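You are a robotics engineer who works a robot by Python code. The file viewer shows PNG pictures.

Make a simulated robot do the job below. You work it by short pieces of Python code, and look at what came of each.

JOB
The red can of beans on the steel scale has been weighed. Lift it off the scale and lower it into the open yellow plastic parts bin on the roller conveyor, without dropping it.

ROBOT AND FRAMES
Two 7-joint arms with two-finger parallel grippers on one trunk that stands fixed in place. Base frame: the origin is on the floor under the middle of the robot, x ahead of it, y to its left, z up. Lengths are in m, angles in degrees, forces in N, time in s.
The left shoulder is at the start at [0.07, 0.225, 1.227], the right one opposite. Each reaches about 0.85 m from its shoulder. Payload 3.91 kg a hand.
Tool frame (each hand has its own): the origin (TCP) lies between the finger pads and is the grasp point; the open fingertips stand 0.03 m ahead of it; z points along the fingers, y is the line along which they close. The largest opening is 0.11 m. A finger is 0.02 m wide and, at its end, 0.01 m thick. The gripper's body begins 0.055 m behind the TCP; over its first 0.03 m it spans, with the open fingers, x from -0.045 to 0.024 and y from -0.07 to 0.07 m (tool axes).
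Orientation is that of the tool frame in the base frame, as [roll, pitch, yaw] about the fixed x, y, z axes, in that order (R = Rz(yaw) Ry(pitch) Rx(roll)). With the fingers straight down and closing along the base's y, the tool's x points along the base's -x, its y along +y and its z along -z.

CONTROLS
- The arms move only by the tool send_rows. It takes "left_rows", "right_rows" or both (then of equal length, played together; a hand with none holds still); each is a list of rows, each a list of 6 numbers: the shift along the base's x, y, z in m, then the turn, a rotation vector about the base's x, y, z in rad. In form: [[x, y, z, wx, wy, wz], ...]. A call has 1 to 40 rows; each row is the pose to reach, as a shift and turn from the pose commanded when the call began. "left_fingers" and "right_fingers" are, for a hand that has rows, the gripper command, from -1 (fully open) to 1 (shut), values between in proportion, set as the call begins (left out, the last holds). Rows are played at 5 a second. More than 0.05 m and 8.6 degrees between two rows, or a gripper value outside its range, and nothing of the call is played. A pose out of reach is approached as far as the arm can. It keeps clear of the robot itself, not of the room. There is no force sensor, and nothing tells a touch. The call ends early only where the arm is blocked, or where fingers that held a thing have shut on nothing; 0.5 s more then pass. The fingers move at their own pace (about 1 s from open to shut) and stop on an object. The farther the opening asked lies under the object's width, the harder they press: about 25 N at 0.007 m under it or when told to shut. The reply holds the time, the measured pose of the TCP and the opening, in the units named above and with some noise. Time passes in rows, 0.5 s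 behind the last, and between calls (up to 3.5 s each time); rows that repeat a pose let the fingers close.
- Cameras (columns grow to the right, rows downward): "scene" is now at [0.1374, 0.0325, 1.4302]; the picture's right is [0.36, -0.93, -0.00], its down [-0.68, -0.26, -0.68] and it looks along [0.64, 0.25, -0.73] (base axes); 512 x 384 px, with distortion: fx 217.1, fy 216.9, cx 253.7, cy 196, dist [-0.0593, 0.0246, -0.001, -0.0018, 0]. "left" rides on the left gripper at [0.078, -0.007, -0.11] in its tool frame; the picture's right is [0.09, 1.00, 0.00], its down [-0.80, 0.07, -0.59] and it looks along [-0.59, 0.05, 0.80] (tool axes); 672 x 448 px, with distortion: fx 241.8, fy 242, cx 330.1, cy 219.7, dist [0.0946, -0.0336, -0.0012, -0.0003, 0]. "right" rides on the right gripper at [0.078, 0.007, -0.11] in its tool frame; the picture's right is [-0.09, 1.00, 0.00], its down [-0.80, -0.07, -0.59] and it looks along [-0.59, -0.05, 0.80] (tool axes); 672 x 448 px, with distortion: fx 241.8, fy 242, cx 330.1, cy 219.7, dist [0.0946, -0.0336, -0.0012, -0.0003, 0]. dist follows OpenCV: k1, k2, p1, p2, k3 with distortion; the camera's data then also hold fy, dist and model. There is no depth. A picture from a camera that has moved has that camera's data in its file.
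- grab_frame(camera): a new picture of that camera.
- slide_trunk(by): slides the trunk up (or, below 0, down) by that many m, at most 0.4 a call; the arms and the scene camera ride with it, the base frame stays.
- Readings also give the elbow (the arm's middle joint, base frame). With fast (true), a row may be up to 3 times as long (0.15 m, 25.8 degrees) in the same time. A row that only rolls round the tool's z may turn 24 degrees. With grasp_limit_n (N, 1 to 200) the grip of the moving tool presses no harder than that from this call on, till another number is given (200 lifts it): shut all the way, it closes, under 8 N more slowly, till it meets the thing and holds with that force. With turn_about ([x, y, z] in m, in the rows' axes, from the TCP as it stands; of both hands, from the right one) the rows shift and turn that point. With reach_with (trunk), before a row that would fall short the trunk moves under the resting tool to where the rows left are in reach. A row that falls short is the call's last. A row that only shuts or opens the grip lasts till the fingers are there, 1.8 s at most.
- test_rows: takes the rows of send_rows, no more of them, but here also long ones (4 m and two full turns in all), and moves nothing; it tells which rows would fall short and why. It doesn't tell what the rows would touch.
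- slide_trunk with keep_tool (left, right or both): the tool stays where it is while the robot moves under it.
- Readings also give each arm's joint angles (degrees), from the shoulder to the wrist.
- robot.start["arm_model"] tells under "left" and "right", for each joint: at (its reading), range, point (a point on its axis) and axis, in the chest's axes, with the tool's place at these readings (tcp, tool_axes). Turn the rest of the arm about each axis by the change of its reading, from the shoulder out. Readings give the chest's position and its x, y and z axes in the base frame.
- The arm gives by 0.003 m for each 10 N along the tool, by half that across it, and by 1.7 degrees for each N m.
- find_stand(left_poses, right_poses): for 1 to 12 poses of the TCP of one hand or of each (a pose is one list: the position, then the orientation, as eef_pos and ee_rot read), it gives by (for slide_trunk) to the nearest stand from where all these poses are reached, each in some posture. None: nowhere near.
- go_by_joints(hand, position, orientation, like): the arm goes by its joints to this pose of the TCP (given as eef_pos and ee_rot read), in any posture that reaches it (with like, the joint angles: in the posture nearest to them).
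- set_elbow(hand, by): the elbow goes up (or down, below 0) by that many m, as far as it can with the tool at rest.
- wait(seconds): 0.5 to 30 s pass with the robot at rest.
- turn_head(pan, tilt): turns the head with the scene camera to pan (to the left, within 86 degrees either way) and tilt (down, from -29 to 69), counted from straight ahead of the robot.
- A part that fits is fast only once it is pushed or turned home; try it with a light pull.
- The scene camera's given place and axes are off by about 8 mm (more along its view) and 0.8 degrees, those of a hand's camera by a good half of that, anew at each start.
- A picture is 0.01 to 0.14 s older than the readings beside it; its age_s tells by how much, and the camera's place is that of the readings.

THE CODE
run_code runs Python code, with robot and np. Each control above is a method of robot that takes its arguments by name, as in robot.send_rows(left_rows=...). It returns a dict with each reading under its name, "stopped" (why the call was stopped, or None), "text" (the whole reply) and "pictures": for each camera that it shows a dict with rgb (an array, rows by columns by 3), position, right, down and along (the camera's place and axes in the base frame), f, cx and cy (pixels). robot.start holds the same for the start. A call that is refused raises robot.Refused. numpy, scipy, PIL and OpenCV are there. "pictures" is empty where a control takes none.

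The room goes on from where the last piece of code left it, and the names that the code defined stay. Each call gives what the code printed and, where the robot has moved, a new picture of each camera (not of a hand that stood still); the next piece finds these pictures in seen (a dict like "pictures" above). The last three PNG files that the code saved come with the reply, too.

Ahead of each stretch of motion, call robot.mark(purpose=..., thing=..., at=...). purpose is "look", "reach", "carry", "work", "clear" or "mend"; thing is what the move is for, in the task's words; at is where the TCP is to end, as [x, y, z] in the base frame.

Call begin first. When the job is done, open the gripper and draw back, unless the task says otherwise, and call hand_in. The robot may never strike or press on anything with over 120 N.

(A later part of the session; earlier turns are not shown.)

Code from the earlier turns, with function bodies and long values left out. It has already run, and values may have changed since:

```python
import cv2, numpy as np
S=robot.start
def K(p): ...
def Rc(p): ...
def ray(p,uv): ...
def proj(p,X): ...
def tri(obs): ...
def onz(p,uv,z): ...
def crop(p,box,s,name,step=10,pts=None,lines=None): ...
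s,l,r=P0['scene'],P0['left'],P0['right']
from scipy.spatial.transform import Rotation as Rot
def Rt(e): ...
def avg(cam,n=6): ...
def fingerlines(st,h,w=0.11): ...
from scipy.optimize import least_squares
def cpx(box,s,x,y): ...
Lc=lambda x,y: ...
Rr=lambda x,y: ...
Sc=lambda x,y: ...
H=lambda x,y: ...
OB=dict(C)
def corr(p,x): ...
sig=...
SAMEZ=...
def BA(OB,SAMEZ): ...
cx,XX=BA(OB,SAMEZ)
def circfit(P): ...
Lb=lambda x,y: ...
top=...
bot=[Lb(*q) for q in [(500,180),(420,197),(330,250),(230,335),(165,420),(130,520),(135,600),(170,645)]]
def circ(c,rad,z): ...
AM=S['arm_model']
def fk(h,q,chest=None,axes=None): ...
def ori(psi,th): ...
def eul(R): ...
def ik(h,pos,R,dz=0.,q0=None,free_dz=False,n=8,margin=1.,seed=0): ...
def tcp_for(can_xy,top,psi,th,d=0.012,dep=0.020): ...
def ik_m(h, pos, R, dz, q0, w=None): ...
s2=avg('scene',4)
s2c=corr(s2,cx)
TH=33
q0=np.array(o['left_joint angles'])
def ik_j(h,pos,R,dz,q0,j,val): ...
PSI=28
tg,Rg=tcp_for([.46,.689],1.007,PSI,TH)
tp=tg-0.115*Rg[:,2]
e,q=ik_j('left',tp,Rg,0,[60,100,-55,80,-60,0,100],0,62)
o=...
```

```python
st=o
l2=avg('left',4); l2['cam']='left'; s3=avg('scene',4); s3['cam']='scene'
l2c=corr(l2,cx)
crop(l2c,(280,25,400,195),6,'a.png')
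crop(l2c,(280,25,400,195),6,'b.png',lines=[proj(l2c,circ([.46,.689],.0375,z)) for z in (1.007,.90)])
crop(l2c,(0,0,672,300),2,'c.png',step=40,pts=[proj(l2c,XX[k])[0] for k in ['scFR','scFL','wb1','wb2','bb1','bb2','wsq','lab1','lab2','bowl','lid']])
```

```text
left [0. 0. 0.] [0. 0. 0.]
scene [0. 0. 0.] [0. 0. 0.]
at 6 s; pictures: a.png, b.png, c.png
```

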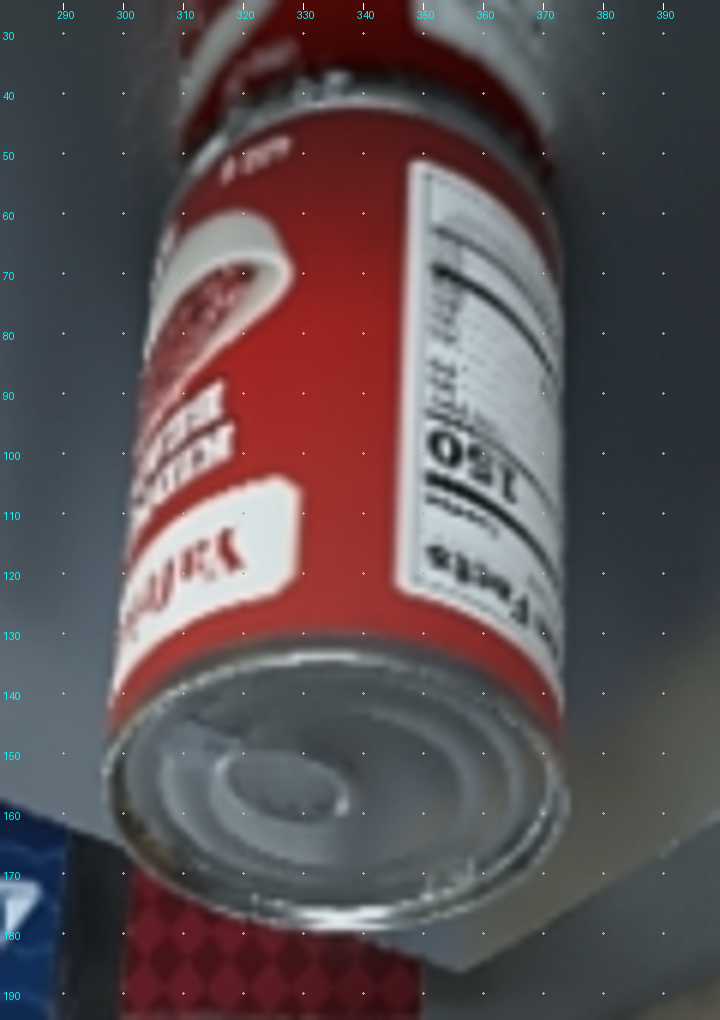

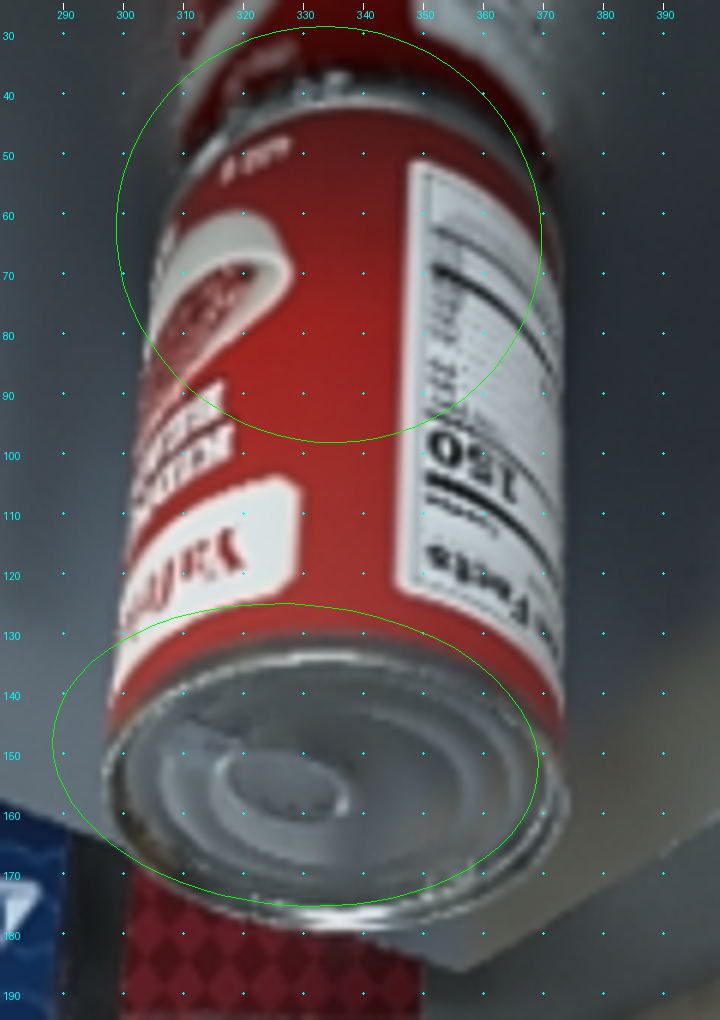

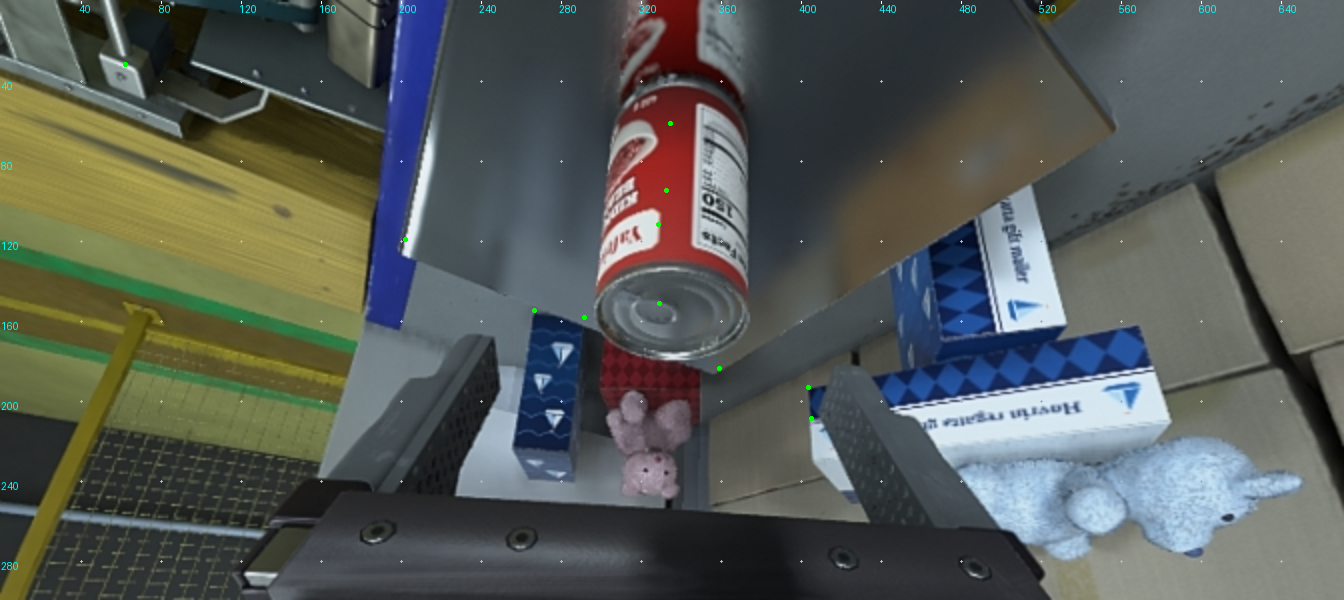

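```python
L2=lambda x,y:cpx((280,25),6,x,y)
OB2={k:list(v) for k,v in OB.items()}
del OB2['lid']
OB2['lab1'].append((l2,L2(292,588))); OB2['lab2'].append((l2,L2(294,479))); OB2['bowl'].append((l2,L2(292,266)))
OB2['scFR'].append((l2,H(401,255))); OB2['scFL'].append((l2,L2(463,972)))
OB2['bb1'].append((l2,H(534,313))); OB2['bb2'].append((l2,H(583,319))); OB2['wb1'].append((l2,H(808,389))); OB2['wb2'].append((l2,H(811,419)))
OB2['wsq'].append((l2,H(123,77)))
top2=[L2(*q) for q in [(101,778),(115,722),(160,680),(230,650),(320,640),(410,652),(490,688),(548,738),(570,797),(550,855),(490,900),(420,924),(340,932),(250,920),(170,884),(120,835)]]
bot2=[L2(*q) for q in [(170,195),(200,150),(250,113),(310,92),(360,88),(420,98),(480,128),(530,178),(556,230)]]
# gripper's own symmetric features (-y side, +y side)
SYM={'scr1':{'left':[H(377,531),H(976,567)],'right':[H(355,571),H(921,529)]},
     'scr2':{'left':[H(521,538),H(843,558)],'right':[H(481,560),H(786,537)]},
     'tipA':{'left':[(246,168),(417,182)],'right':[(242.5,186),(409,171)]}}
SY0={'scr1':[.024,.04,-.062],'scr2':[.024,.022,-.062],'tipA':[.008,.054,.03]}
def BA2(OB,SAMEZ,cans,verbose=True):
    names=list(OB); X0=np.array([tri(OB[k])[0] for k in names]); n=len(names)*3
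    def res(v):
        x=v[:18];X=v[18:18+n].reshape(-1,3);can=v[18+n:23+n];sy=v[23+n:].reshape(-1,3);out=[x/sig]
        cache={}
        def cc(p):
            if id(p) not in cache: cache[id(p)]=corr(p,x)
            return cache[id(p)]
        for k,P in zip(names,X):
            for p,uv in OB[k]: out.append((proj(cc(p),P)[0]-uv)/.8)
        for g in SAMEZ:
            z=np.array([X[names.index(k),2] for k in g]); out.append((z-z.mean())/.002)
        for p,pts,zi in cans:
            P=np.array([onz(cc(p),q,can[zi]) for q in pts]); out.append((np.linalg.norm(P[:,:2]-can[:2],axis=1)-can[2])/.0012)
        for (k,d),P in zip(SYM.items(),sy):
            for h,p in (('left',l),('right',r)):
                W=np.array([P*[1,-1,1],P])@Rt(S[h+'_ee_rot']).T+S[h+'_eef_pos']
                out.append(((proj(cc(p),W)-d[h])/2.5).ravel())
            out.append((P-SY0[k])/(.0015 if k=='tipA' else np.array([.002,.02,.01])))
        return np.concatenate(out)
    o=least_squares(res,np.r_[np.zeros(18),X0.ravel(),.46,.695,.0375,1.007,.9,np.ravel(list(SY0.values()))],loss='soft_l1',x_scale=.01)
    x=o.x[:18];X=dict(zip(names,o.x[18:18+n].reshape(-1,3)))
    if verbose:
        for k in names: print(k,X[k],[tuple(np.round(proj(corr(p,x),X[k])[0]-uv,1).tolist()) for p,uv in OB[k]])
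    print((x/sig).reshape(3,6)); print('can',o.x[18+n:23+n]); print(o.x[23+n:].reshape(-1,3))
    return x,X,o.x[18+n:23+n]
CANS=[(l,top,3),(l,bot,4),(l2,top2,3),(l2,bot2,4)]
cx,XX,can=BA2(OB2,SAMEZ,CANS)
l2c=corr(l2,cx);lc=corr(l,cx)
crop(l2c,(280,25,400,195),6,'b.png',lines=[proj(l2c,circ(can[:2],can[2],z)) for z in can[3:]])
crop(lc,(530,30,672,150),6,'a.png',lines=[proj(lc,circ(can[:2],can[2],z)) for z in can[3:]])
for p,ss in ((l,S),(l2,st)):
    R=Rt(ss['left_ee_rot']);print(R.T@(p['position']-ss['left_eef_pos']),R.T@p['along'],R.T@p['right'])
```

```text
near-left top [ 0.6232 -0.0426  0.5146] [(-0.2, -0.4), (-0.4, 0.6), (0.1, -0.7)]
far-left top [ 0.7702 -0.0425  0.5151] [(0.2, 0.2), (0.0, 0.3), (0.1, -0.2)]
far-right top [ 0.7691 -0.2754  0.516 ] [(0.1, 0.8), (0.5, 1.5), (-0.5, -0.8)]
near-right top [ 0.6248 -0.2751  0.5145] [(-0.4, -0.1), (-0.5, 0.2), (0.2, -0.1)]
near-left bot [ 0.6263 -0.0481  0.3945] [(0.2, 0.0), (-0.1, 0.6), (0.1, -0.6)]
near-right bot [ 0.6262 -0.2699  0.3946] [(0.0, -0.3), (0.1, -0.0), (-0.2, -0.2)]
lab1 [0.4333 0.6684 0.9967] [(-0.3, 0.1), (0.5, 0.7), (-0.2, -0.6)]
lab2 [0.433  0.6678 0.9787] [(-0.3, -0.1), (-0.1, -0.1), (0.0, 0.1)]
bowl [0.4339 0.6659 0.9394] [(0.2, -0.0), (-0.6, -1.2), (0.2, 0.6)]
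scFR [0.6478 0.5748 0.8996] [(-0.3, -0.5), (0.2, 0.6), (-0.1, -0.7)]
scFL [0.6505 0.8711 0.8995] [(0.2, -0.0), (-0.1, -0.2), (0.1, 0.3)]
spot [0.4507 0.6068 0.7235] [(-0.0, 0.0), (-0.0, 0.0)]
ybox [0.7012 0.6097 0.4152] [(0.1, -0.8), (0.4, -0.2), (-0.3, -0.1)]
rbox [1.2846 1.0141 0.415 ] [(-0.2, 0.1), (-0.1, 0.1)]
bb1 [1.388  0.8547 0.4146] [(0.1, 0.5), (0.4, 0.3), (-0.3, 0.0)]
bb2 [1.3331 0.9694 0.4151] [(-0.1, 0.7), (-0.1, 0.2), (0.1, 0.1)]
wsq [1.2375 0.1431 0.368 ] [(-0.1, 0.4), (0.6, 0.9), (0.1, 1.6), (-0.0, -1.0)]
rail [0.5163 0.1613 0.3878] [(-0.1, -0.5), (0.2, -0.7), (-0.2, 0.3)]
wb1 [0.7735 1.1603 0.7803] [(0.4, 0.4), (0.1, 0.0), (0.1, 0.2)]
wb2 [0.7803 1.1718 0.8293] [(-0.0, 0.1), (-0.2, -0.2), (0.2, 0.6)]
pl1 [1.2476 0.099  0.4067] [(0.4, -0.7), (0.2, -0.5)]
pl2 [0.5208 0.0938 0.3763] [(0.0, -0.1), (0.0, 0.1)]
[[-0.6078 -0.627   0.8988  0.034   0.2085 -0.3686]
 [-0.6934  0.0758 -1.8056 -1.1389  0.838  -0.344 ]
 [ 1.4974  0.1716 -2.3194  0.2924 -0.2937  2.0764]]
can [0.46   0.6937 0.0385 1.0086 0.9035]
[[ 0.0243  0.0443 -0.0653]
 [ 0.024   0.0244 -0.065 ]
 [ 0.0089  0.0554  0.03  ]]
[ 0.0767 -0.0068 -0.1086] [-0.5918  0.0526  0.8043] [ 0.088   0.996  -0.0003]
[ 0.0772 -0.0082 -0.1089] [-0.5935  0.0546  0.8029] [ 0.0897  0.996  -0.0013]
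at 6 s; pictures: b.png, a.png
```

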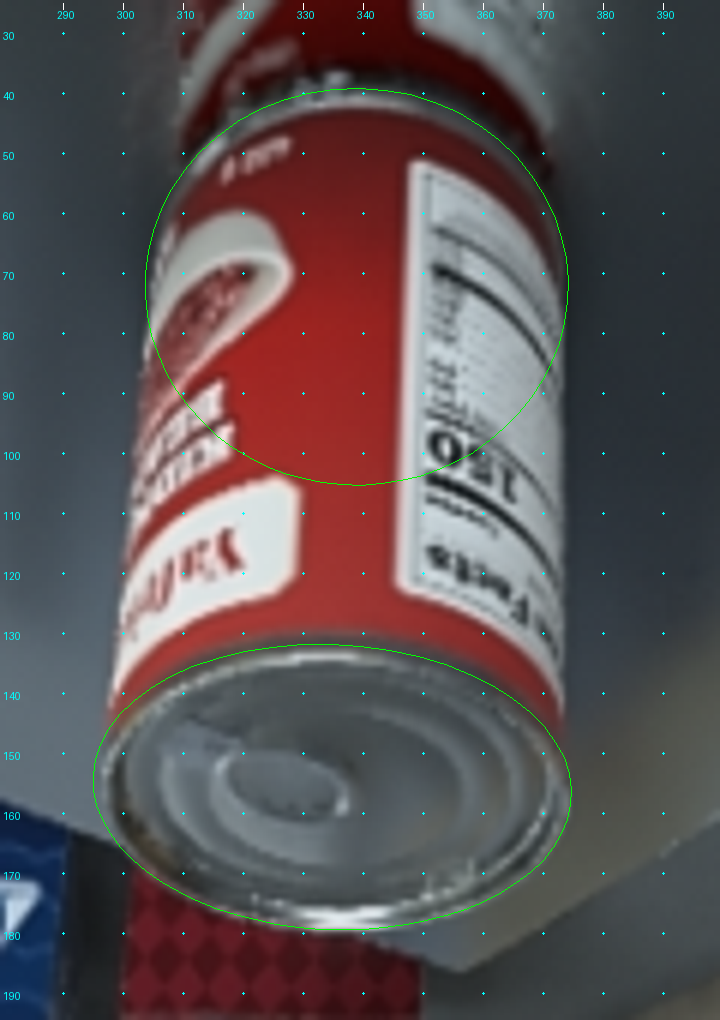

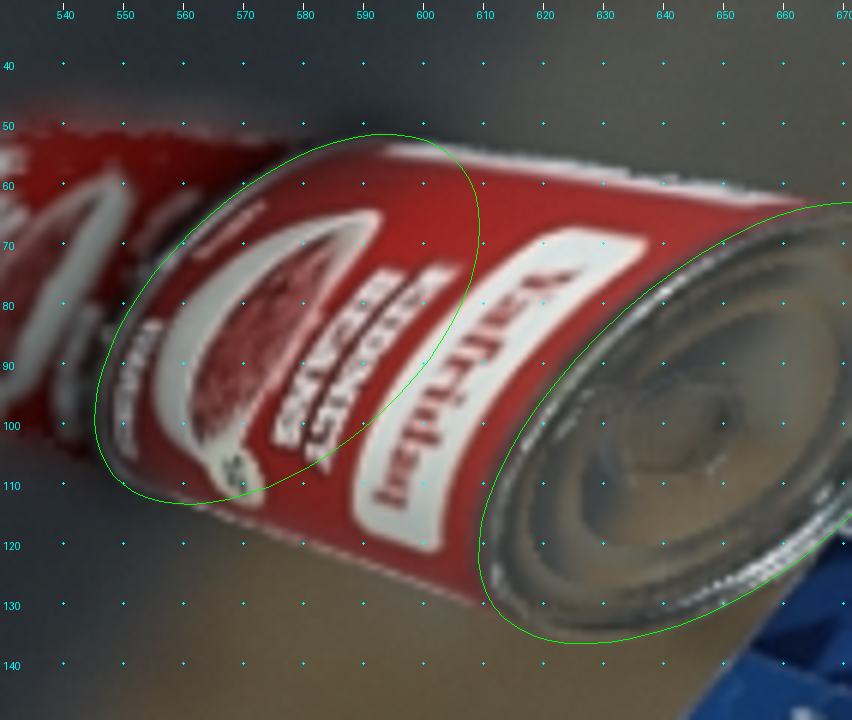

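```python
for z in (1.005,1.008,1.011,1.014): print('top l2',z,circfit(np.array([onz(l2c,q,z) for q in top2])),'l',circfit(np.array([onz(lc,q,z) for q in top])))
cmd={'left':(tp.copy(),Rg.copy()),'right':(np.array(S['right_eef_pos']),Rt(S['right_ee_rot']))}
def rows(h,poses):
    t0,Rc0=cmd[h]
    return [[float(v) for v in np.r_[t-t0,Rot.from_matrix(R@Rc0.T).as_rotvec()]] for t,R in poses]
def sm(u): return u*u*(3-2*u)
tg,Rg=tcp_for(can[:2],can[3],PSI,TH,d=.010,dep=.022)
PSB=-25
tb,Rb=tcp_for([.693,-.132],.495+.53,PSB,TH,d=.010,dep=.022)
def bez(P,u):
    P=[np.array(p,float) for p in P]
    while len(P)>1: P=[a+(b-a)*u for a,b in zip(P[:-1],P[1:])]
    return P[0]
def carry(tg,tb,n=30):
    up=tg+[0,0,.045]
    out=[(tg+[0,0,z],Rg) for z in (.004,.014,.028,.045)]
    for i in range(1,n+1):
        u=i/n; w=.35*(1-(1-u)**2)+.65*sm(u)
        out.append((bez([up,up+[0,0,.08],[.62,.42,1.09],[.69,.12,1.06],tb],w),ori(PSI+(PSB-PSI)*sm(u),TH)))
    return out
path=[(tp+(tg-tp)*sm(i/8),Rg) for i in range(1,9)]+carry(tg,tb,26)
print(np.round([np.linalg.norm(b[0]-a[0]) for a,b in zip(path[:-1],path[1:])],3))
print(robot.test_rows(left_rows=rows('left',path))['text'])
```

```text
top l2 1.005 (array([0.4643, 0.6967]), np.float64(0.03950977536456725)) l (array([0.4606, 0.6978]), np.float64(0.03889331342214274))
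top l2 1.008 (array([0.4606, 0.6944]), np.float64(0.03867395470333052)) l (array([0.4603, 0.6942]), np.float64(0.038510154774360934))
top l2 1.011 (array([0.4569, 0.692 ]), np.float64(0.03783813404210379)) l (array([0.4599, 0.6907]), np.float64(0.0381269961265824))
top l2 1.014 (array([0.4532, 0.6897]), np.float64(0.03700231338087196)) l (array([0.4596, 0.6871]), np.float64(0.03774383747880578))
[0.013 0.019 0.022 0.022 0.019 0.013 0.005 0.004 0.01  0.014 0.017 0.009
 0.01  0.013 0.018 0.023 0.029 0.035 0.041 0.046 0.05  0.053 0.055 0.056
 0.055 0.054 0.052 0.049 0.046 0.042 0.037 0.033 0.027 0.022 0.016 0.01
 0.003]
every row is in reach
at 6 s; pictures: scene
```

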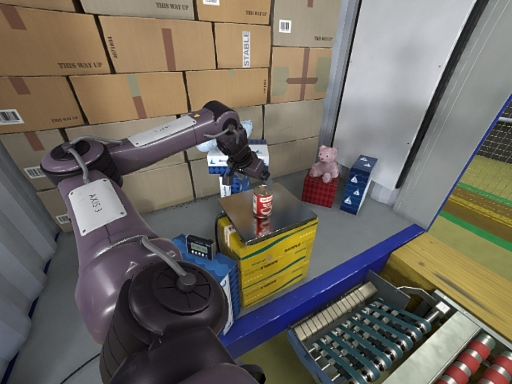

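```python
tg,Rg=tcp_for([.459,.693],1.009,PSI,TH,d=.010,dep=.022)
def go(left=None,right=None,**kw):
    a={}
    if left is not None: a['left_rows']=rows('left',left)
    if right is not None: a['right_rows']=rows('right',right)
    o=robot.send_rows(**a,**kw)
    if left is not None: cmd['left']=(left[-1][0].copy(),left[-1][1].copy())
    if right is not None: cmd['right']=(right[-1][0].copy(),right[-1][1].copy())
    print('stopped:',o['stopped']);print(o['text']);return o
robot.mark(purpose="reach",thing="red can of beans",at=[float(v) for v in tg])
st=go([(tp+(tg-tp)*sm(i/7),Rg) for i in range(1,8)])
print(tg)
l3=avg('left',3); l3['cam']='left'; l3c=corr(l3,cx)
crop(l3c,(200,0,480,280),4,'a.png',step=20,lines=[proj(l3c,circ([.459,.693],.038,z)) for z in (1.009,.903)]+[proj(l3c,q) for q in fingerlines(st,'left')])
```

```text
stopped: None
clock: 7.5
left_eef_pos: [0.4541, 0.6898, 0.9948]
left_ee_rot: [179.9, 32.7, -152.1]
left_grip_width: 0.1098
left_joint angles: [55.1, 98.0, -62.3, 81.1, -51.8, -2.0, 103.5]
left_elbow: [0.0552, 0.5233, 1.248]
right_eef_pos: [0.4944, -0.1298, 1.1008]
right_ee_rot: [-179.9, 0.0, -179.9]
right_grip_width: 0.1098
right_joint angles: [124.4, 28.5, -111.4, 95.3, -83.7, 29.3, 152.7]
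right_elbow: [0.2985, -0.3547, 1.3751]
left joints allow a turn about the tool's z of: [340.0, -70.0]
trunk travel left (down, up): [-0.722, 0.218]
chest position: [0.0031, 0.0018, 1.226]
chest axes: [[1.0, 0.0, -0.0034], [0.0, 1.0, -0.002], [0.0034, 0.002, 1.0]]
head pan, tilt: [62.0, 33.9]
[0.4542 0.6904 0.9954]
left [0. 0. 0.] [0. 0. 0.]
at 7 s; pictures: scene, left, a.png
```

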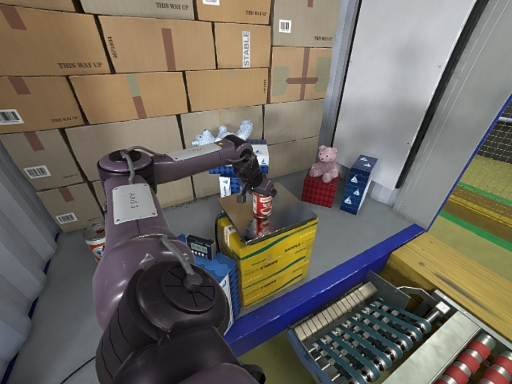

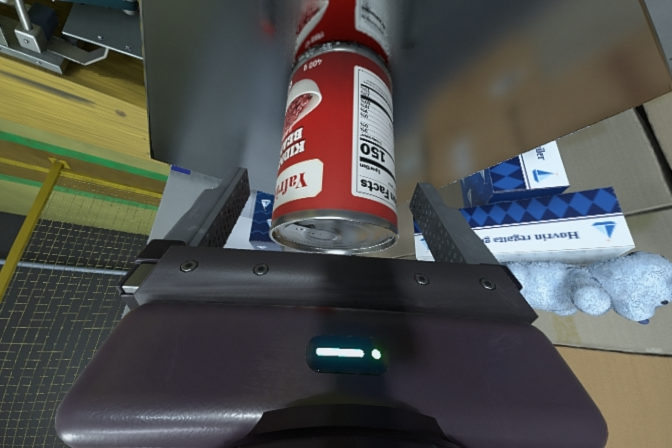

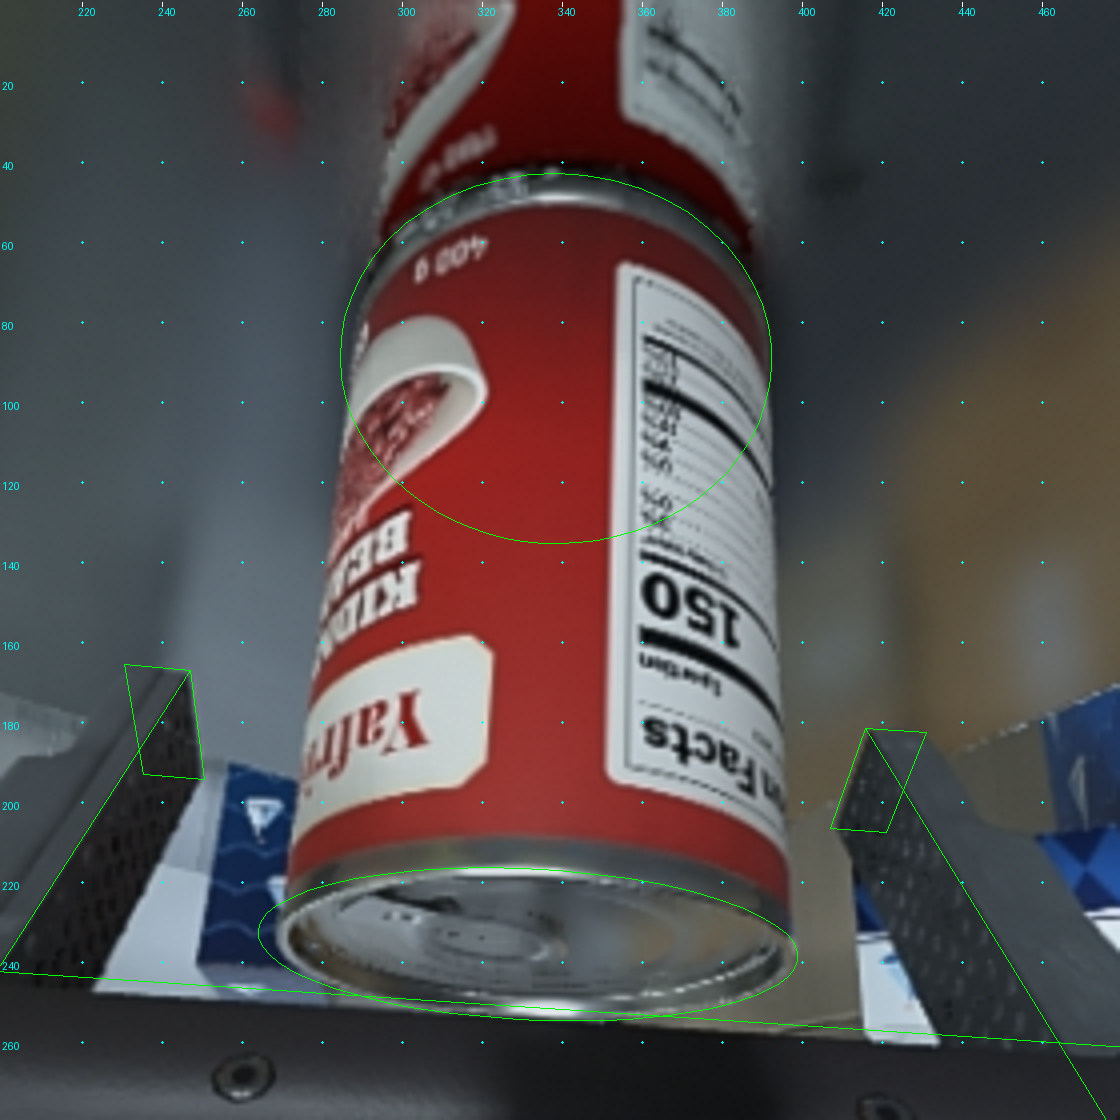

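```python
L3=lambda x,y:cpx((200,0),4,x,y)
top3=[L3(*q) for q in [(274,935),(290,903),(340,882),(420,868),(510,866),(610,873),(700,891),(765,917),(793,950),(770,982),(700,1005),(620,1015),(400,1001),(320,977)]]
bot3=[L3(*q) for q in [(357,300),(385,245),(430,205),(490,180),(555,172),(620,180),(690,215),(740,268),(765,330)]]
OB3={k:list(v) for k,v in OB2.items()}
OB3['lab1'].append((l3,L3(478,775))); OB3['lab2'].append((l3,L3(484,643))); OB3['bowl'].append((l3,L3(488,390)))
OB3['nf1']=[(l2,L2(411,160)),(l3,L3(619,262))]; OB3['nf2']=[(l2,L2(396,591)),(l3,L3(608,779))]
OB3['n0']=[(l2,L2(446,450)),(l3,L3(663,597))]
OB3['scFR'].append((l3,(150.5,157)))
CANS3=CANS+[(l3,bot3,4)]
cx,XX,can=BA2(OB3,SAMEZ,CANS3)
l3c=corr(l3,cx)
def fitcan(views,r0=None,x0=None):
    def res(v):
        out=[]
        for p,pts,zi in views:
            t=np.linspace(0,2*np.pi,1500); rr=v[2] if r0 is None else r0
            uv=proj(p,np.c_[v[0]+rr*np.cos(t),v[1]+rr*np.sin(t),np.full(len(t),v[zi])]).astype(np.float32)
            out+= [cv2.pointPolygonTest(uv,(float(a),float(b)),True) for a,b in pts]
        return np.array(out)
    oo=least_squares(res,[.459,.693,.038,1.009,.903],diff_step=1e-4,x_scale=.001); return oo.x,np.std(oo.fun)
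print(fitcan([(corr(l2,cx),top2,3),(corr(l2,cx),bot2,4),(l3c,top3,3),(l3c,bot3,4)]))
for r0 in (.0365,.037,.0375,.038):
    v,e=fitcan([(l3c,top3,3),(l3c,bot3,4)],r0); d=np.r_[v[:2],v[3]]-st['left_eef_pos']; print(r0,v,e,'rel (ahead, side, up)',Rot.from_euler('z',-PSI,degrees=True).apply(d))
```

```text
near-left top [ 0.6237 -0.0421  0.5096] [(-0.3, -0.3), (-0.4, 0.6), (0.0, -0.7)]
far-left top [ 0.7713 -0.0419  0.51  ] [(0.2, 0.2), (0.0, 0.4), (0.1, -0.3)]
far-right top [ 0.7703 -0.2756  0.5108] [(0.1, 0.7), (0.5, 1.6), (-0.5, -0.8)]
near-right top [ 0.6253 -0.2754  0.5093] [(-0.4, -0.1), (-0.6, 0.2), (0.3, -0.1)]
near-left bot [ 0.6267 -0.0474  0.3887] [(0.2, 0.0), (-0.1, 0.6), (0.1, -0.6)]
near-right bot [ 0.6265 -0.27    0.3887] [(0.0, -0.2), (0.1, 0.0), (-0.1, -0.2)]
lab1 [0.4339 0.6695 0.9961] [(-0.2, 0.1), (0.4, 0.8), (-0.0, -0.8), (-0.1, 0.1)]
lab2 [0.4337 0.6689 0.9783] [(-0.2, -0.2), (0.0, 0.0), (0.2, 0.1), (-0.1, -0.1)]
bowl [0.4348 0.6675 0.9388] [(0.2, -0.2), (-0.4, -0.7), (0.6, 1.1), (-0.2, -0.2)]
scFR [0.6488 0.5764 0.8968] [(-0.2, -0.2), (0.0, 0.4), (0.3, -1.5), (-0.2, 0.4)]
scFL [0.6519 0.8739 0.8976] [(0.2, 0.0), (-0.2, -0.2), (0.4, 0.3)]
spot [0.4508 0.6087 0.7219] [(-0.0, 0.0), (-0.0, 0.0)]
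ybox [0.7019 0.613  0.4107] [(0.0, -0.7), (0.4, -0.2), (-0.4, -0.1)]
rbox [1.287  1.0181 0.4104] [(-0.2, 0.1), (-0.1, 0.1)]
bb1 [1.3903 0.8579 0.4099] [(0.1, 0.5), (0.5, 0.3), (-0.4, 0.0)]
bb2 [1.3355 0.9731 0.4104] [(-0.1, 0.7), (-0.1, 0.2), (0.1, 0.1)]
wsq [1.2398 0.1444 0.3625] [(-0.1, 0.3), (0.6, 1.0), (0.1, 1.6), (-0.0, -1.2)]
rail [0.5161 0.1628 0.3833] [(-0.1, -0.5), (0.1, -0.7), (-0.1, 0.3)]
wb1 [0.7747 1.1638 0.7788] [(0.3, 0.4), (0.0, -0.1), (0.1, 0.4)]
wb2 [0.7816 1.1752 0.828 ] [(-0.1, 0.1), (-0.3, -0.2), (0.2, 0.7)]
pl1 [1.2505 0.1001 0.4002] [(0.4, -0.7), (0.2, -0.5)]
pl2 [0.5206 0.0951 0.3715] [(0.0, -0.1), (0.0, 0.1)]
nf1 [0.4215 0.6791 0.9219] [(0.1, -0.0), (-0.1, 0.0)]
nf2 [0.4275 0.6835 0.9947] [(0.5, -0.0), (-0.2, 0.0)]
n0 [0.4247 0.6896 0.9682] [(0.3, -0.1), (-0.2, 0.0)]
[[-0.4847 -0.6865  0.9947 -0.1293  0.0613 -0.1745]
 [-0.7389  0.171  -1.4238 -0.8513  1.2095 -0.0665]
 [ 1.4572  0.2732 -1.9453  0.699  -0.2245  2.1511]]
can [0.4606 0.6945 0.0384 1.0082 0.9028]
[[ 0.0243  0.0436 -0.065 ]
 [ 0.024   0.024  -0.0647]
 [ 0.0088  0.055   0.03  ]]
(array([0.4614, 0.6951, 0.0378, 1.0073, 0.8995]), np.float64(0.6415713595023139))
0.0365 [ 0.4587  0.6934 -4.7299  1.0082  0.9018] 0.3083920877547476 rel (ahead, side, up) [0.0057 0.001  0.0134]
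0.037 [  0.4602   0.6944 -23.8014   1.0077   0.8998] 0.3083887331759347 rel (ahead, side, up) [0.0076 0.0012 0.0129]
0.0375 [0.4618 0.6954 7.9845 1.0072 0.8978] 0.30838994858993746 rel (ahead, side, up) [0.0094 0.0013 0.0124]
0.038 [ 0.4634  0.6964 -1.5513  1.0066  0.8959] 0.3083810107627817 rel (ahead, side, up) [0.0113 0.0015 0.0118]
at 7 s; pictures: none, as the robot has not moved
```

```python
st=go([(tg,Rg)],left_fingers=1)
l4=avg('left',3); l4['cam']='left'; l4c=corr(l4,cx); st4=st
crop(l4c,(200,0,480,280),4,'a.png',step=20)
```

```text
stopped: None
clock: 8.9
left_eef_pos: [0.4545, 0.69, 0.9951]
left_ee_rot: [179.8, 32.8, -152.2]
left_grip_width: 0.074
left_joint angles: [55.0, 98.1, -62.2, 81.2, -51.7, -2.3, 103.6]
left_elbow: [0.0552, 0.5233, 1.248]
right_eef_pos: [0.4944, -0.1295, 1.1008]
right_ee_rot: [-179.9, 0.0, -179.9]
right_grip_width: 0.1098
right_joint angles: [124.4, 28.5, -111.4, 95.2, -83.7, 29.3, 152.7]
right_elbow: [0.2985, -0.3547, 1.3751]
left joints allow a turn about the tool's z of: [340.0, -70.0]
trunk travel left (down, up): [-0.722, 0.218]
chest position: [0.0029, 0.0019, 1.226]
chest axes: [[1.0, 0.0001, -0.0033], [-0.0001, 1.0, -0.0021], [0.0033, 0.0021, 1.0]]
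head pan, tilt: [62.0, 33.9]
left [0. 0. 0.] [0. 0. 0.]
at 9 s; pictures: scene, left, a.png
```

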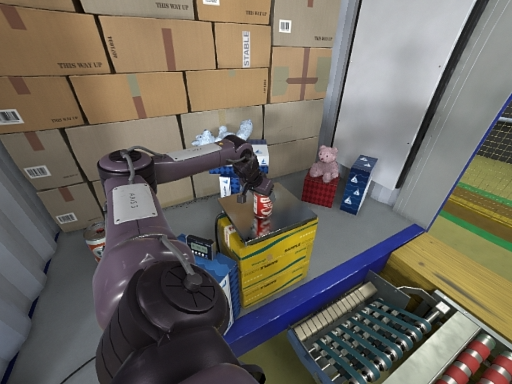

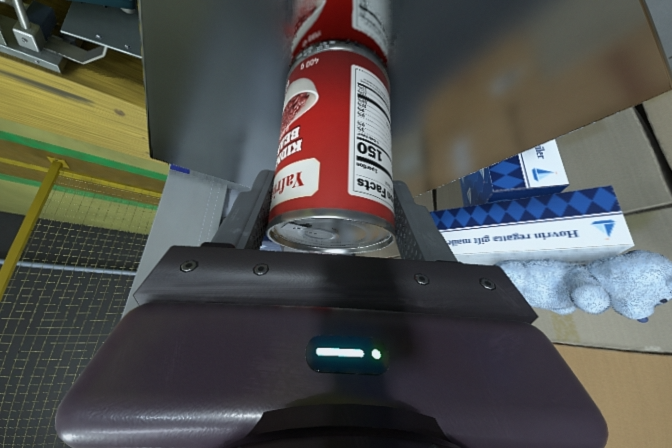

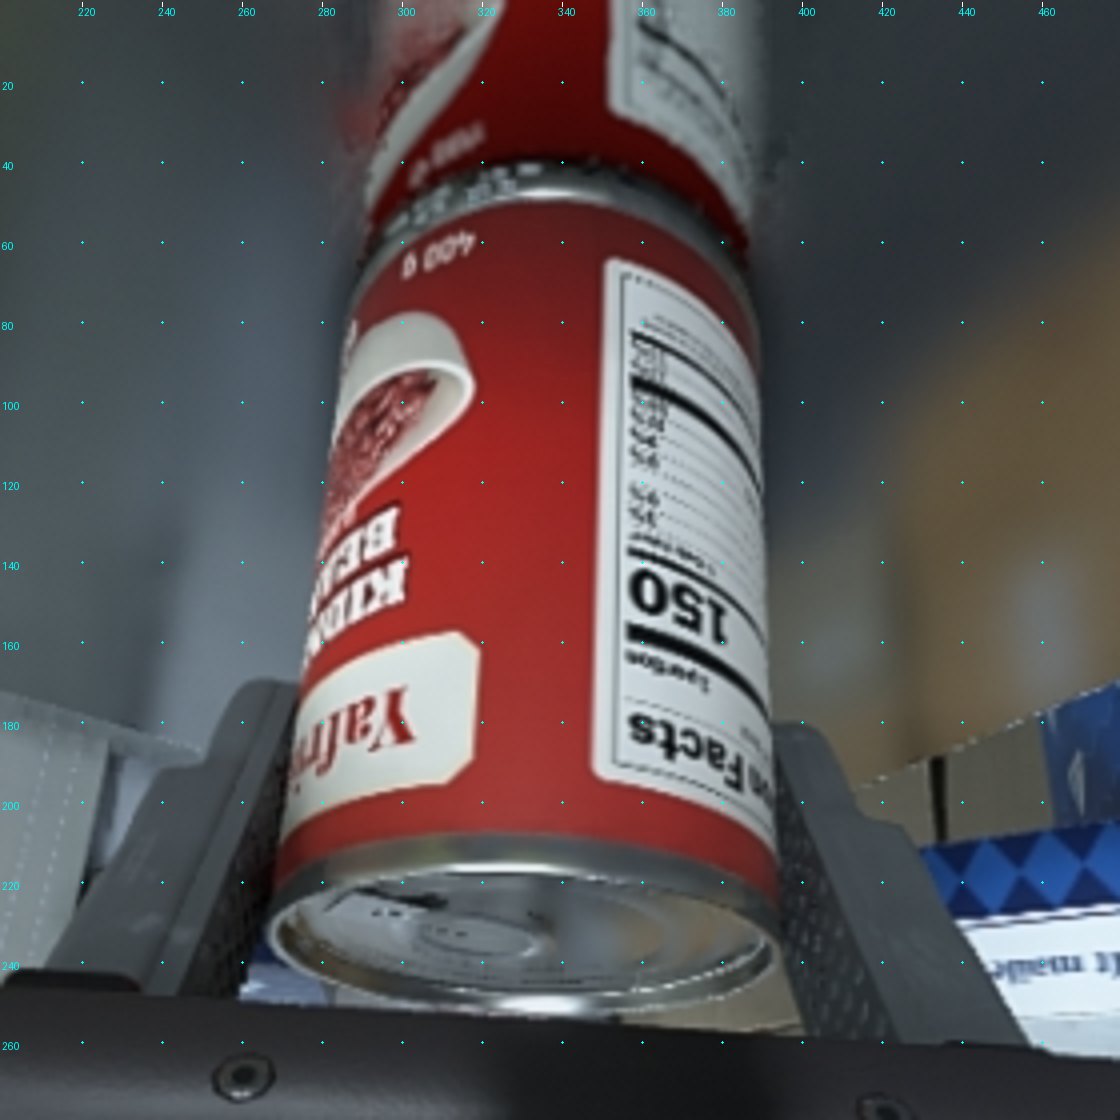

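```python
AH=0.0094
def tcp_can(xy,z,psi): return np.array([xy[0]-AH*np.cos(np.radians(psi)),xy[1]-AH*np.sin(np.radians(psi)),z])
tb=tcp_can([.692,-.130],1.025,PSB)
Lp=carry(tg,tb,33)
print(np.round([np.linalg.norm(b[0]-a[0]) for a,b in zip(Lp[:-1],Lp[1:])],3))
r0,Rr0=cmd['right']; r1_=np.array([.62,-.39,1.14])
Rp=[(r0+(r1_-r0)*sm(min(1,max(0,(i-2)/18))),Rr0) for i in range(len(Lp))]
t=robot.test_rows(left_rows=rows('left',Lp),right_rows=rows('right',Rp)); print(t['text'])
if 'every row is in reach' in t['text']:
    robot.mark(purpose="carry",thing="red can of beans",at=[float(v) for v in tb])
    robot.turn_head(pan=-14,tilt=44)
    s5=avg('scene',3); s5['cam']='scene'
    st=go(Lp,Rp)
```

```text
[0.01  0.014 0.017 0.007 0.008 0.009 0.011 0.014 0.018 0.021 0.025 0.029
 0.032 0.035 0.038 0.04  0.042 0.043 0.044 0.044 0.043 0.042 0.041 0.039
 0.037 0.035 0.033 0.03  0.027 0.024 0.02  0.017 0.014 0.01  0.006 0.002]
right hand would fall short: row 18, 19, 20, 21, 22, 23, 24, 25, 26, 27, 28, 29, 30, 31, 32, 33, 34, 35, 36, 37 (row 18: joint 3, 5 at its end (1 is at the shoulder); short by 0.008 m and 0.0 degrees; another posture of the arm reaches the last pose; with reach_with the robot looks for a place from which the rows are in reach)
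at 9 s; pictures: scene
```

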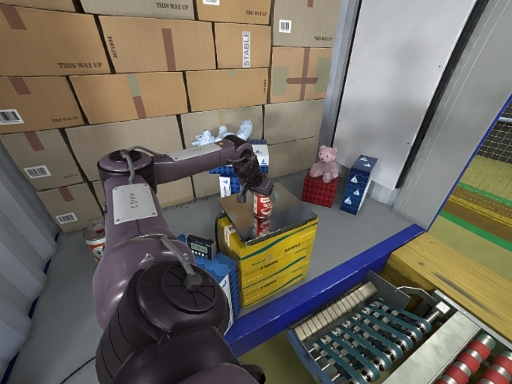

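```python
def rpath(p1,th,n):
    out=[]
    for i in range(n):
        w=sm(min(1,max(0,(i-2)/18))); out.append((r0+(np.array(p1)-r0)*w,Rot.from_euler('y',-th*w,degrees=True).as_matrix()@Rr0))
    return out
for p1,th in (([.62,-.39,1.14],10),([.65,-.39,1.14],15),([.60,-.39,1.12],0),([.58,-.39,1.13],0),([.66,-.39,1.14],20)):
    print(p1,th,robot.test_rows(left_rows=rows('left',Lp),right_rows=rows('right',rpath(p1,th,len(Lp))))['text'])
```

```text
[0.62, -0.39, 1.14] 10 every row is in reach
[0.65, -0.39, 1.14] 15 every row is in reach
[0.6, -0.39, 1.12] 0 every row is in reach
[0.58, -0.39, 1.13] 0 every row is in reach
[0.66, -0.39, 1.14] 20 every row is in reach
at 9 s; pictures: scene
```

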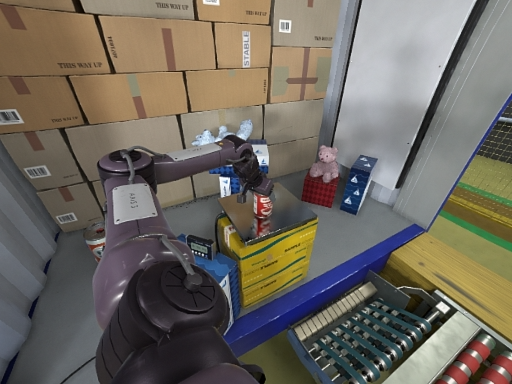

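```python
Rp=rpath([.635,-.39,1.15],10,len(Lp))
if 'every row is in reach' not in robot.test_rows(left_rows=rows('left',Lp),right_rows=rows('right',Rp))['text']:
    Rp=rpath([.62,-.39,1.14],10,len(Lp))
robot.mark(purpose="carry",thing="red can of beans",at=[float(v) for v in tb])
robot.turn_head(pan=-14,tilt=44)
s5=avg('scene',3); s5['cam']='scene'
st=go(Lp,Rp)
st6=st
l6=avg('left',3); l6['cam']='left'; r6=avg('right',3); r6['cam']='right'; s6=avg('scene',3); s6['cam']='scene'
```

```text
scene [0. 0. 0.] [0. 0. 0.]
stopped: None
clock: 19.3
left_eef_pos: [0.6836, -0.1259, 1.0256]
left_ee_rot: [-179.8, 33.2, 155.1]
left_grip_width: 0.074
left_joint angles: [90.7, -8.9, -84.4, 41.3, -62.9, -16.8, 109.7]
left_elbow: [0.3636, 0.1578, 1.233]
right_eef_pos: [0.6339, -0.391, 1.1483]
right_ee_rot: [-179.8, 9.7, -179.9]
right_grip_width: 0.1098
right_joint angles: [130.3, 29.5, -144.3, 54.7, -74.0, 42.6, 108.4]
right_elbow: [0.2844, -0.3653, 1.3857]
left joints allow a turn about the tool's z of: [200.0, -130.0]
right joints allow a turn about the tool's z of: [70.0, -280.0]
trunk travel left (down, up): [-0.722, 0.218]
chest position: [0.0079, -0.0026, 1.2259]
chest axes: [[1.0, 0.0, -0.0058], [0.0, 1.0, 0.0018], [0.0058, -0.0018, 1.0]]
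head pan, tilt: [-14.0, 44.0]
left [0. 0. 0.] [0. 0. 0.]
right [0. 0. 0.] [0. 0. 0.]
scene [0. 0. 0.] [0. 0. 0.]
at 19 s; pictures: scene, right, left
```

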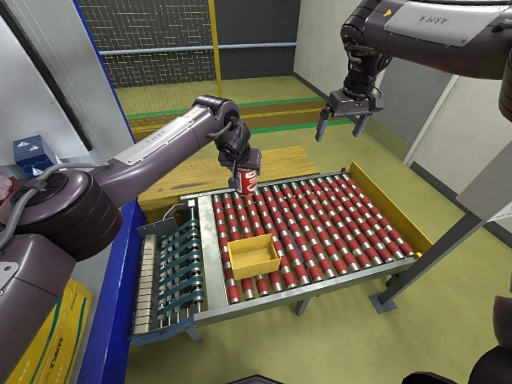

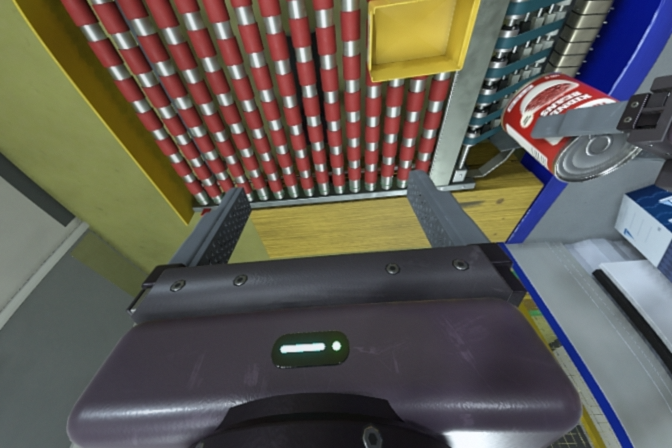

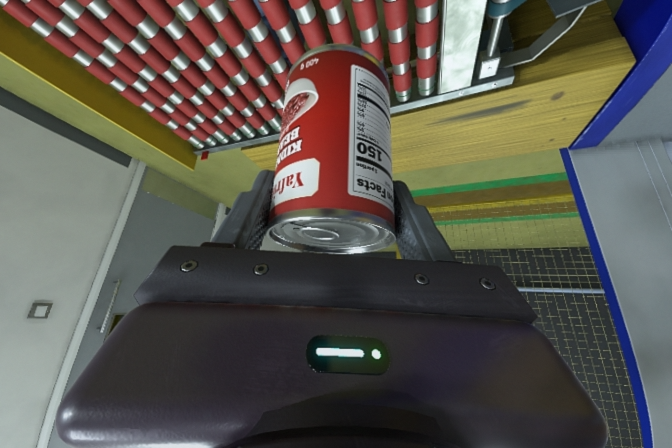

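```python
s6c=corr(s6,cx)
print('post base',onz(s6c,(382,301),0),[onz(s6c,(457,200),z) for z in (.8,.9,1.0)])
robot.mark(purpose="carry",thing="red can of beans",at=[float(tb[0]),float(tb[1]),0.487])
st=robot.slide_trunk(by=-0.38); print(st['stopped'],st['text']); st7=st
l7=avg('left',3); l7['cam']='left'; r7=avg('right',3); r7['cam']='right'; s7=avg('scene',3); s7['cam']='scene'
```

```text
post base [ 0.4301 -0.9467  0.    ] [array([ 0.5442, -1.0095,  0.8   ]), array([ 0.4821, -0.8532,  0.9   ]), array([ 0.4199, -0.6969,  1.    ])]
None clock: 24.9
left_eef_pos: [0.6827, -0.1243, 0.6468]
left_ee_rot: [-179.8, 33.2, 155.1]
left_grip_width: 0.074
left_joint angles: [92.3, -9.1, -87.7, 41.4, -62.1, -13.8, 111.8]
left_elbow: [0.3617, 0.1596, 0.8628]
right_eef_pos: [0.636, -0.3917, 0.77]
right_ee_rot: [-179.9, 9.7, -180.0]
right_grip_width: 0.1098
right_joint angles: [130.0, 29.2, -144.3, 53.9, -74.2, 42.8, 108.0]
right_elbow: [0.2838, -0.3616, 1.0059]
trunk travel left (down, up): [-0.342, 0.598]
chest position: [0.0069, -0.0026, 0.8475]
chest axes: [[1.0, 0.0, -0.0068], [0.0, 1.0, 0.0021], [0.0068, -0.0021, 1.0]]
head pan, tilt: [-14.0, 44.1]
left [0. 0. 0.] [0. 0. 0.]
right [0. 0. 0.] [0. 0. 0.]
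scene [0. 0. 0.] [0. 0. 0.]
at 25 s; pictures: scene, right, left
```

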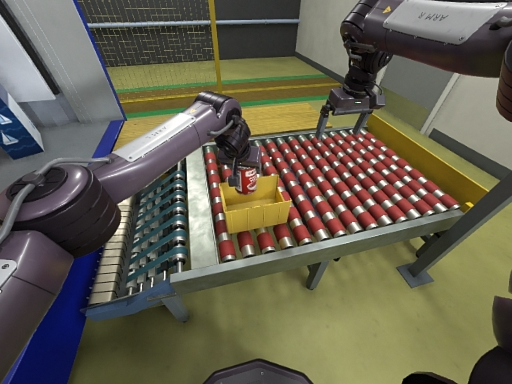

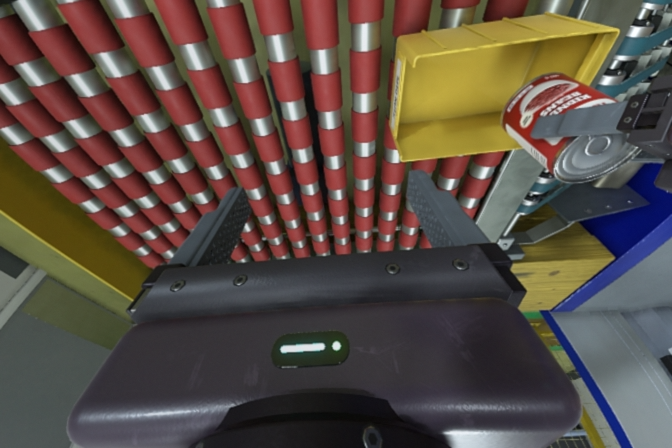

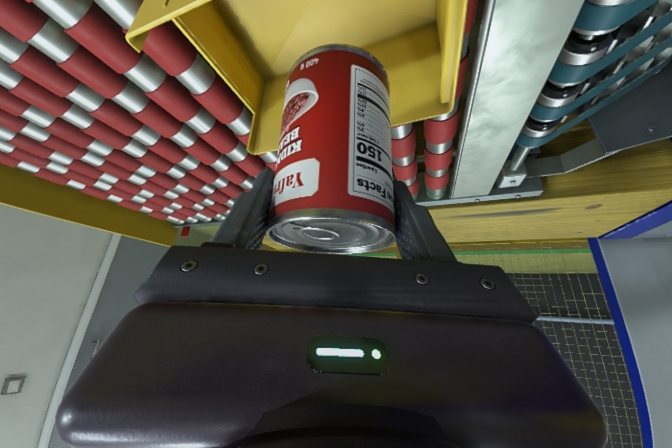

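```python
crop(l7,(110,0,500,180),4,'a.png',step=20)
crop(r7,(375,0,672,200),5,'b.png',step=20)
crop(s7,(205,140,305,245),10,'c.png',step=10)
```

```text
at 25 s; pictures: a.png, b.png, c.png
```

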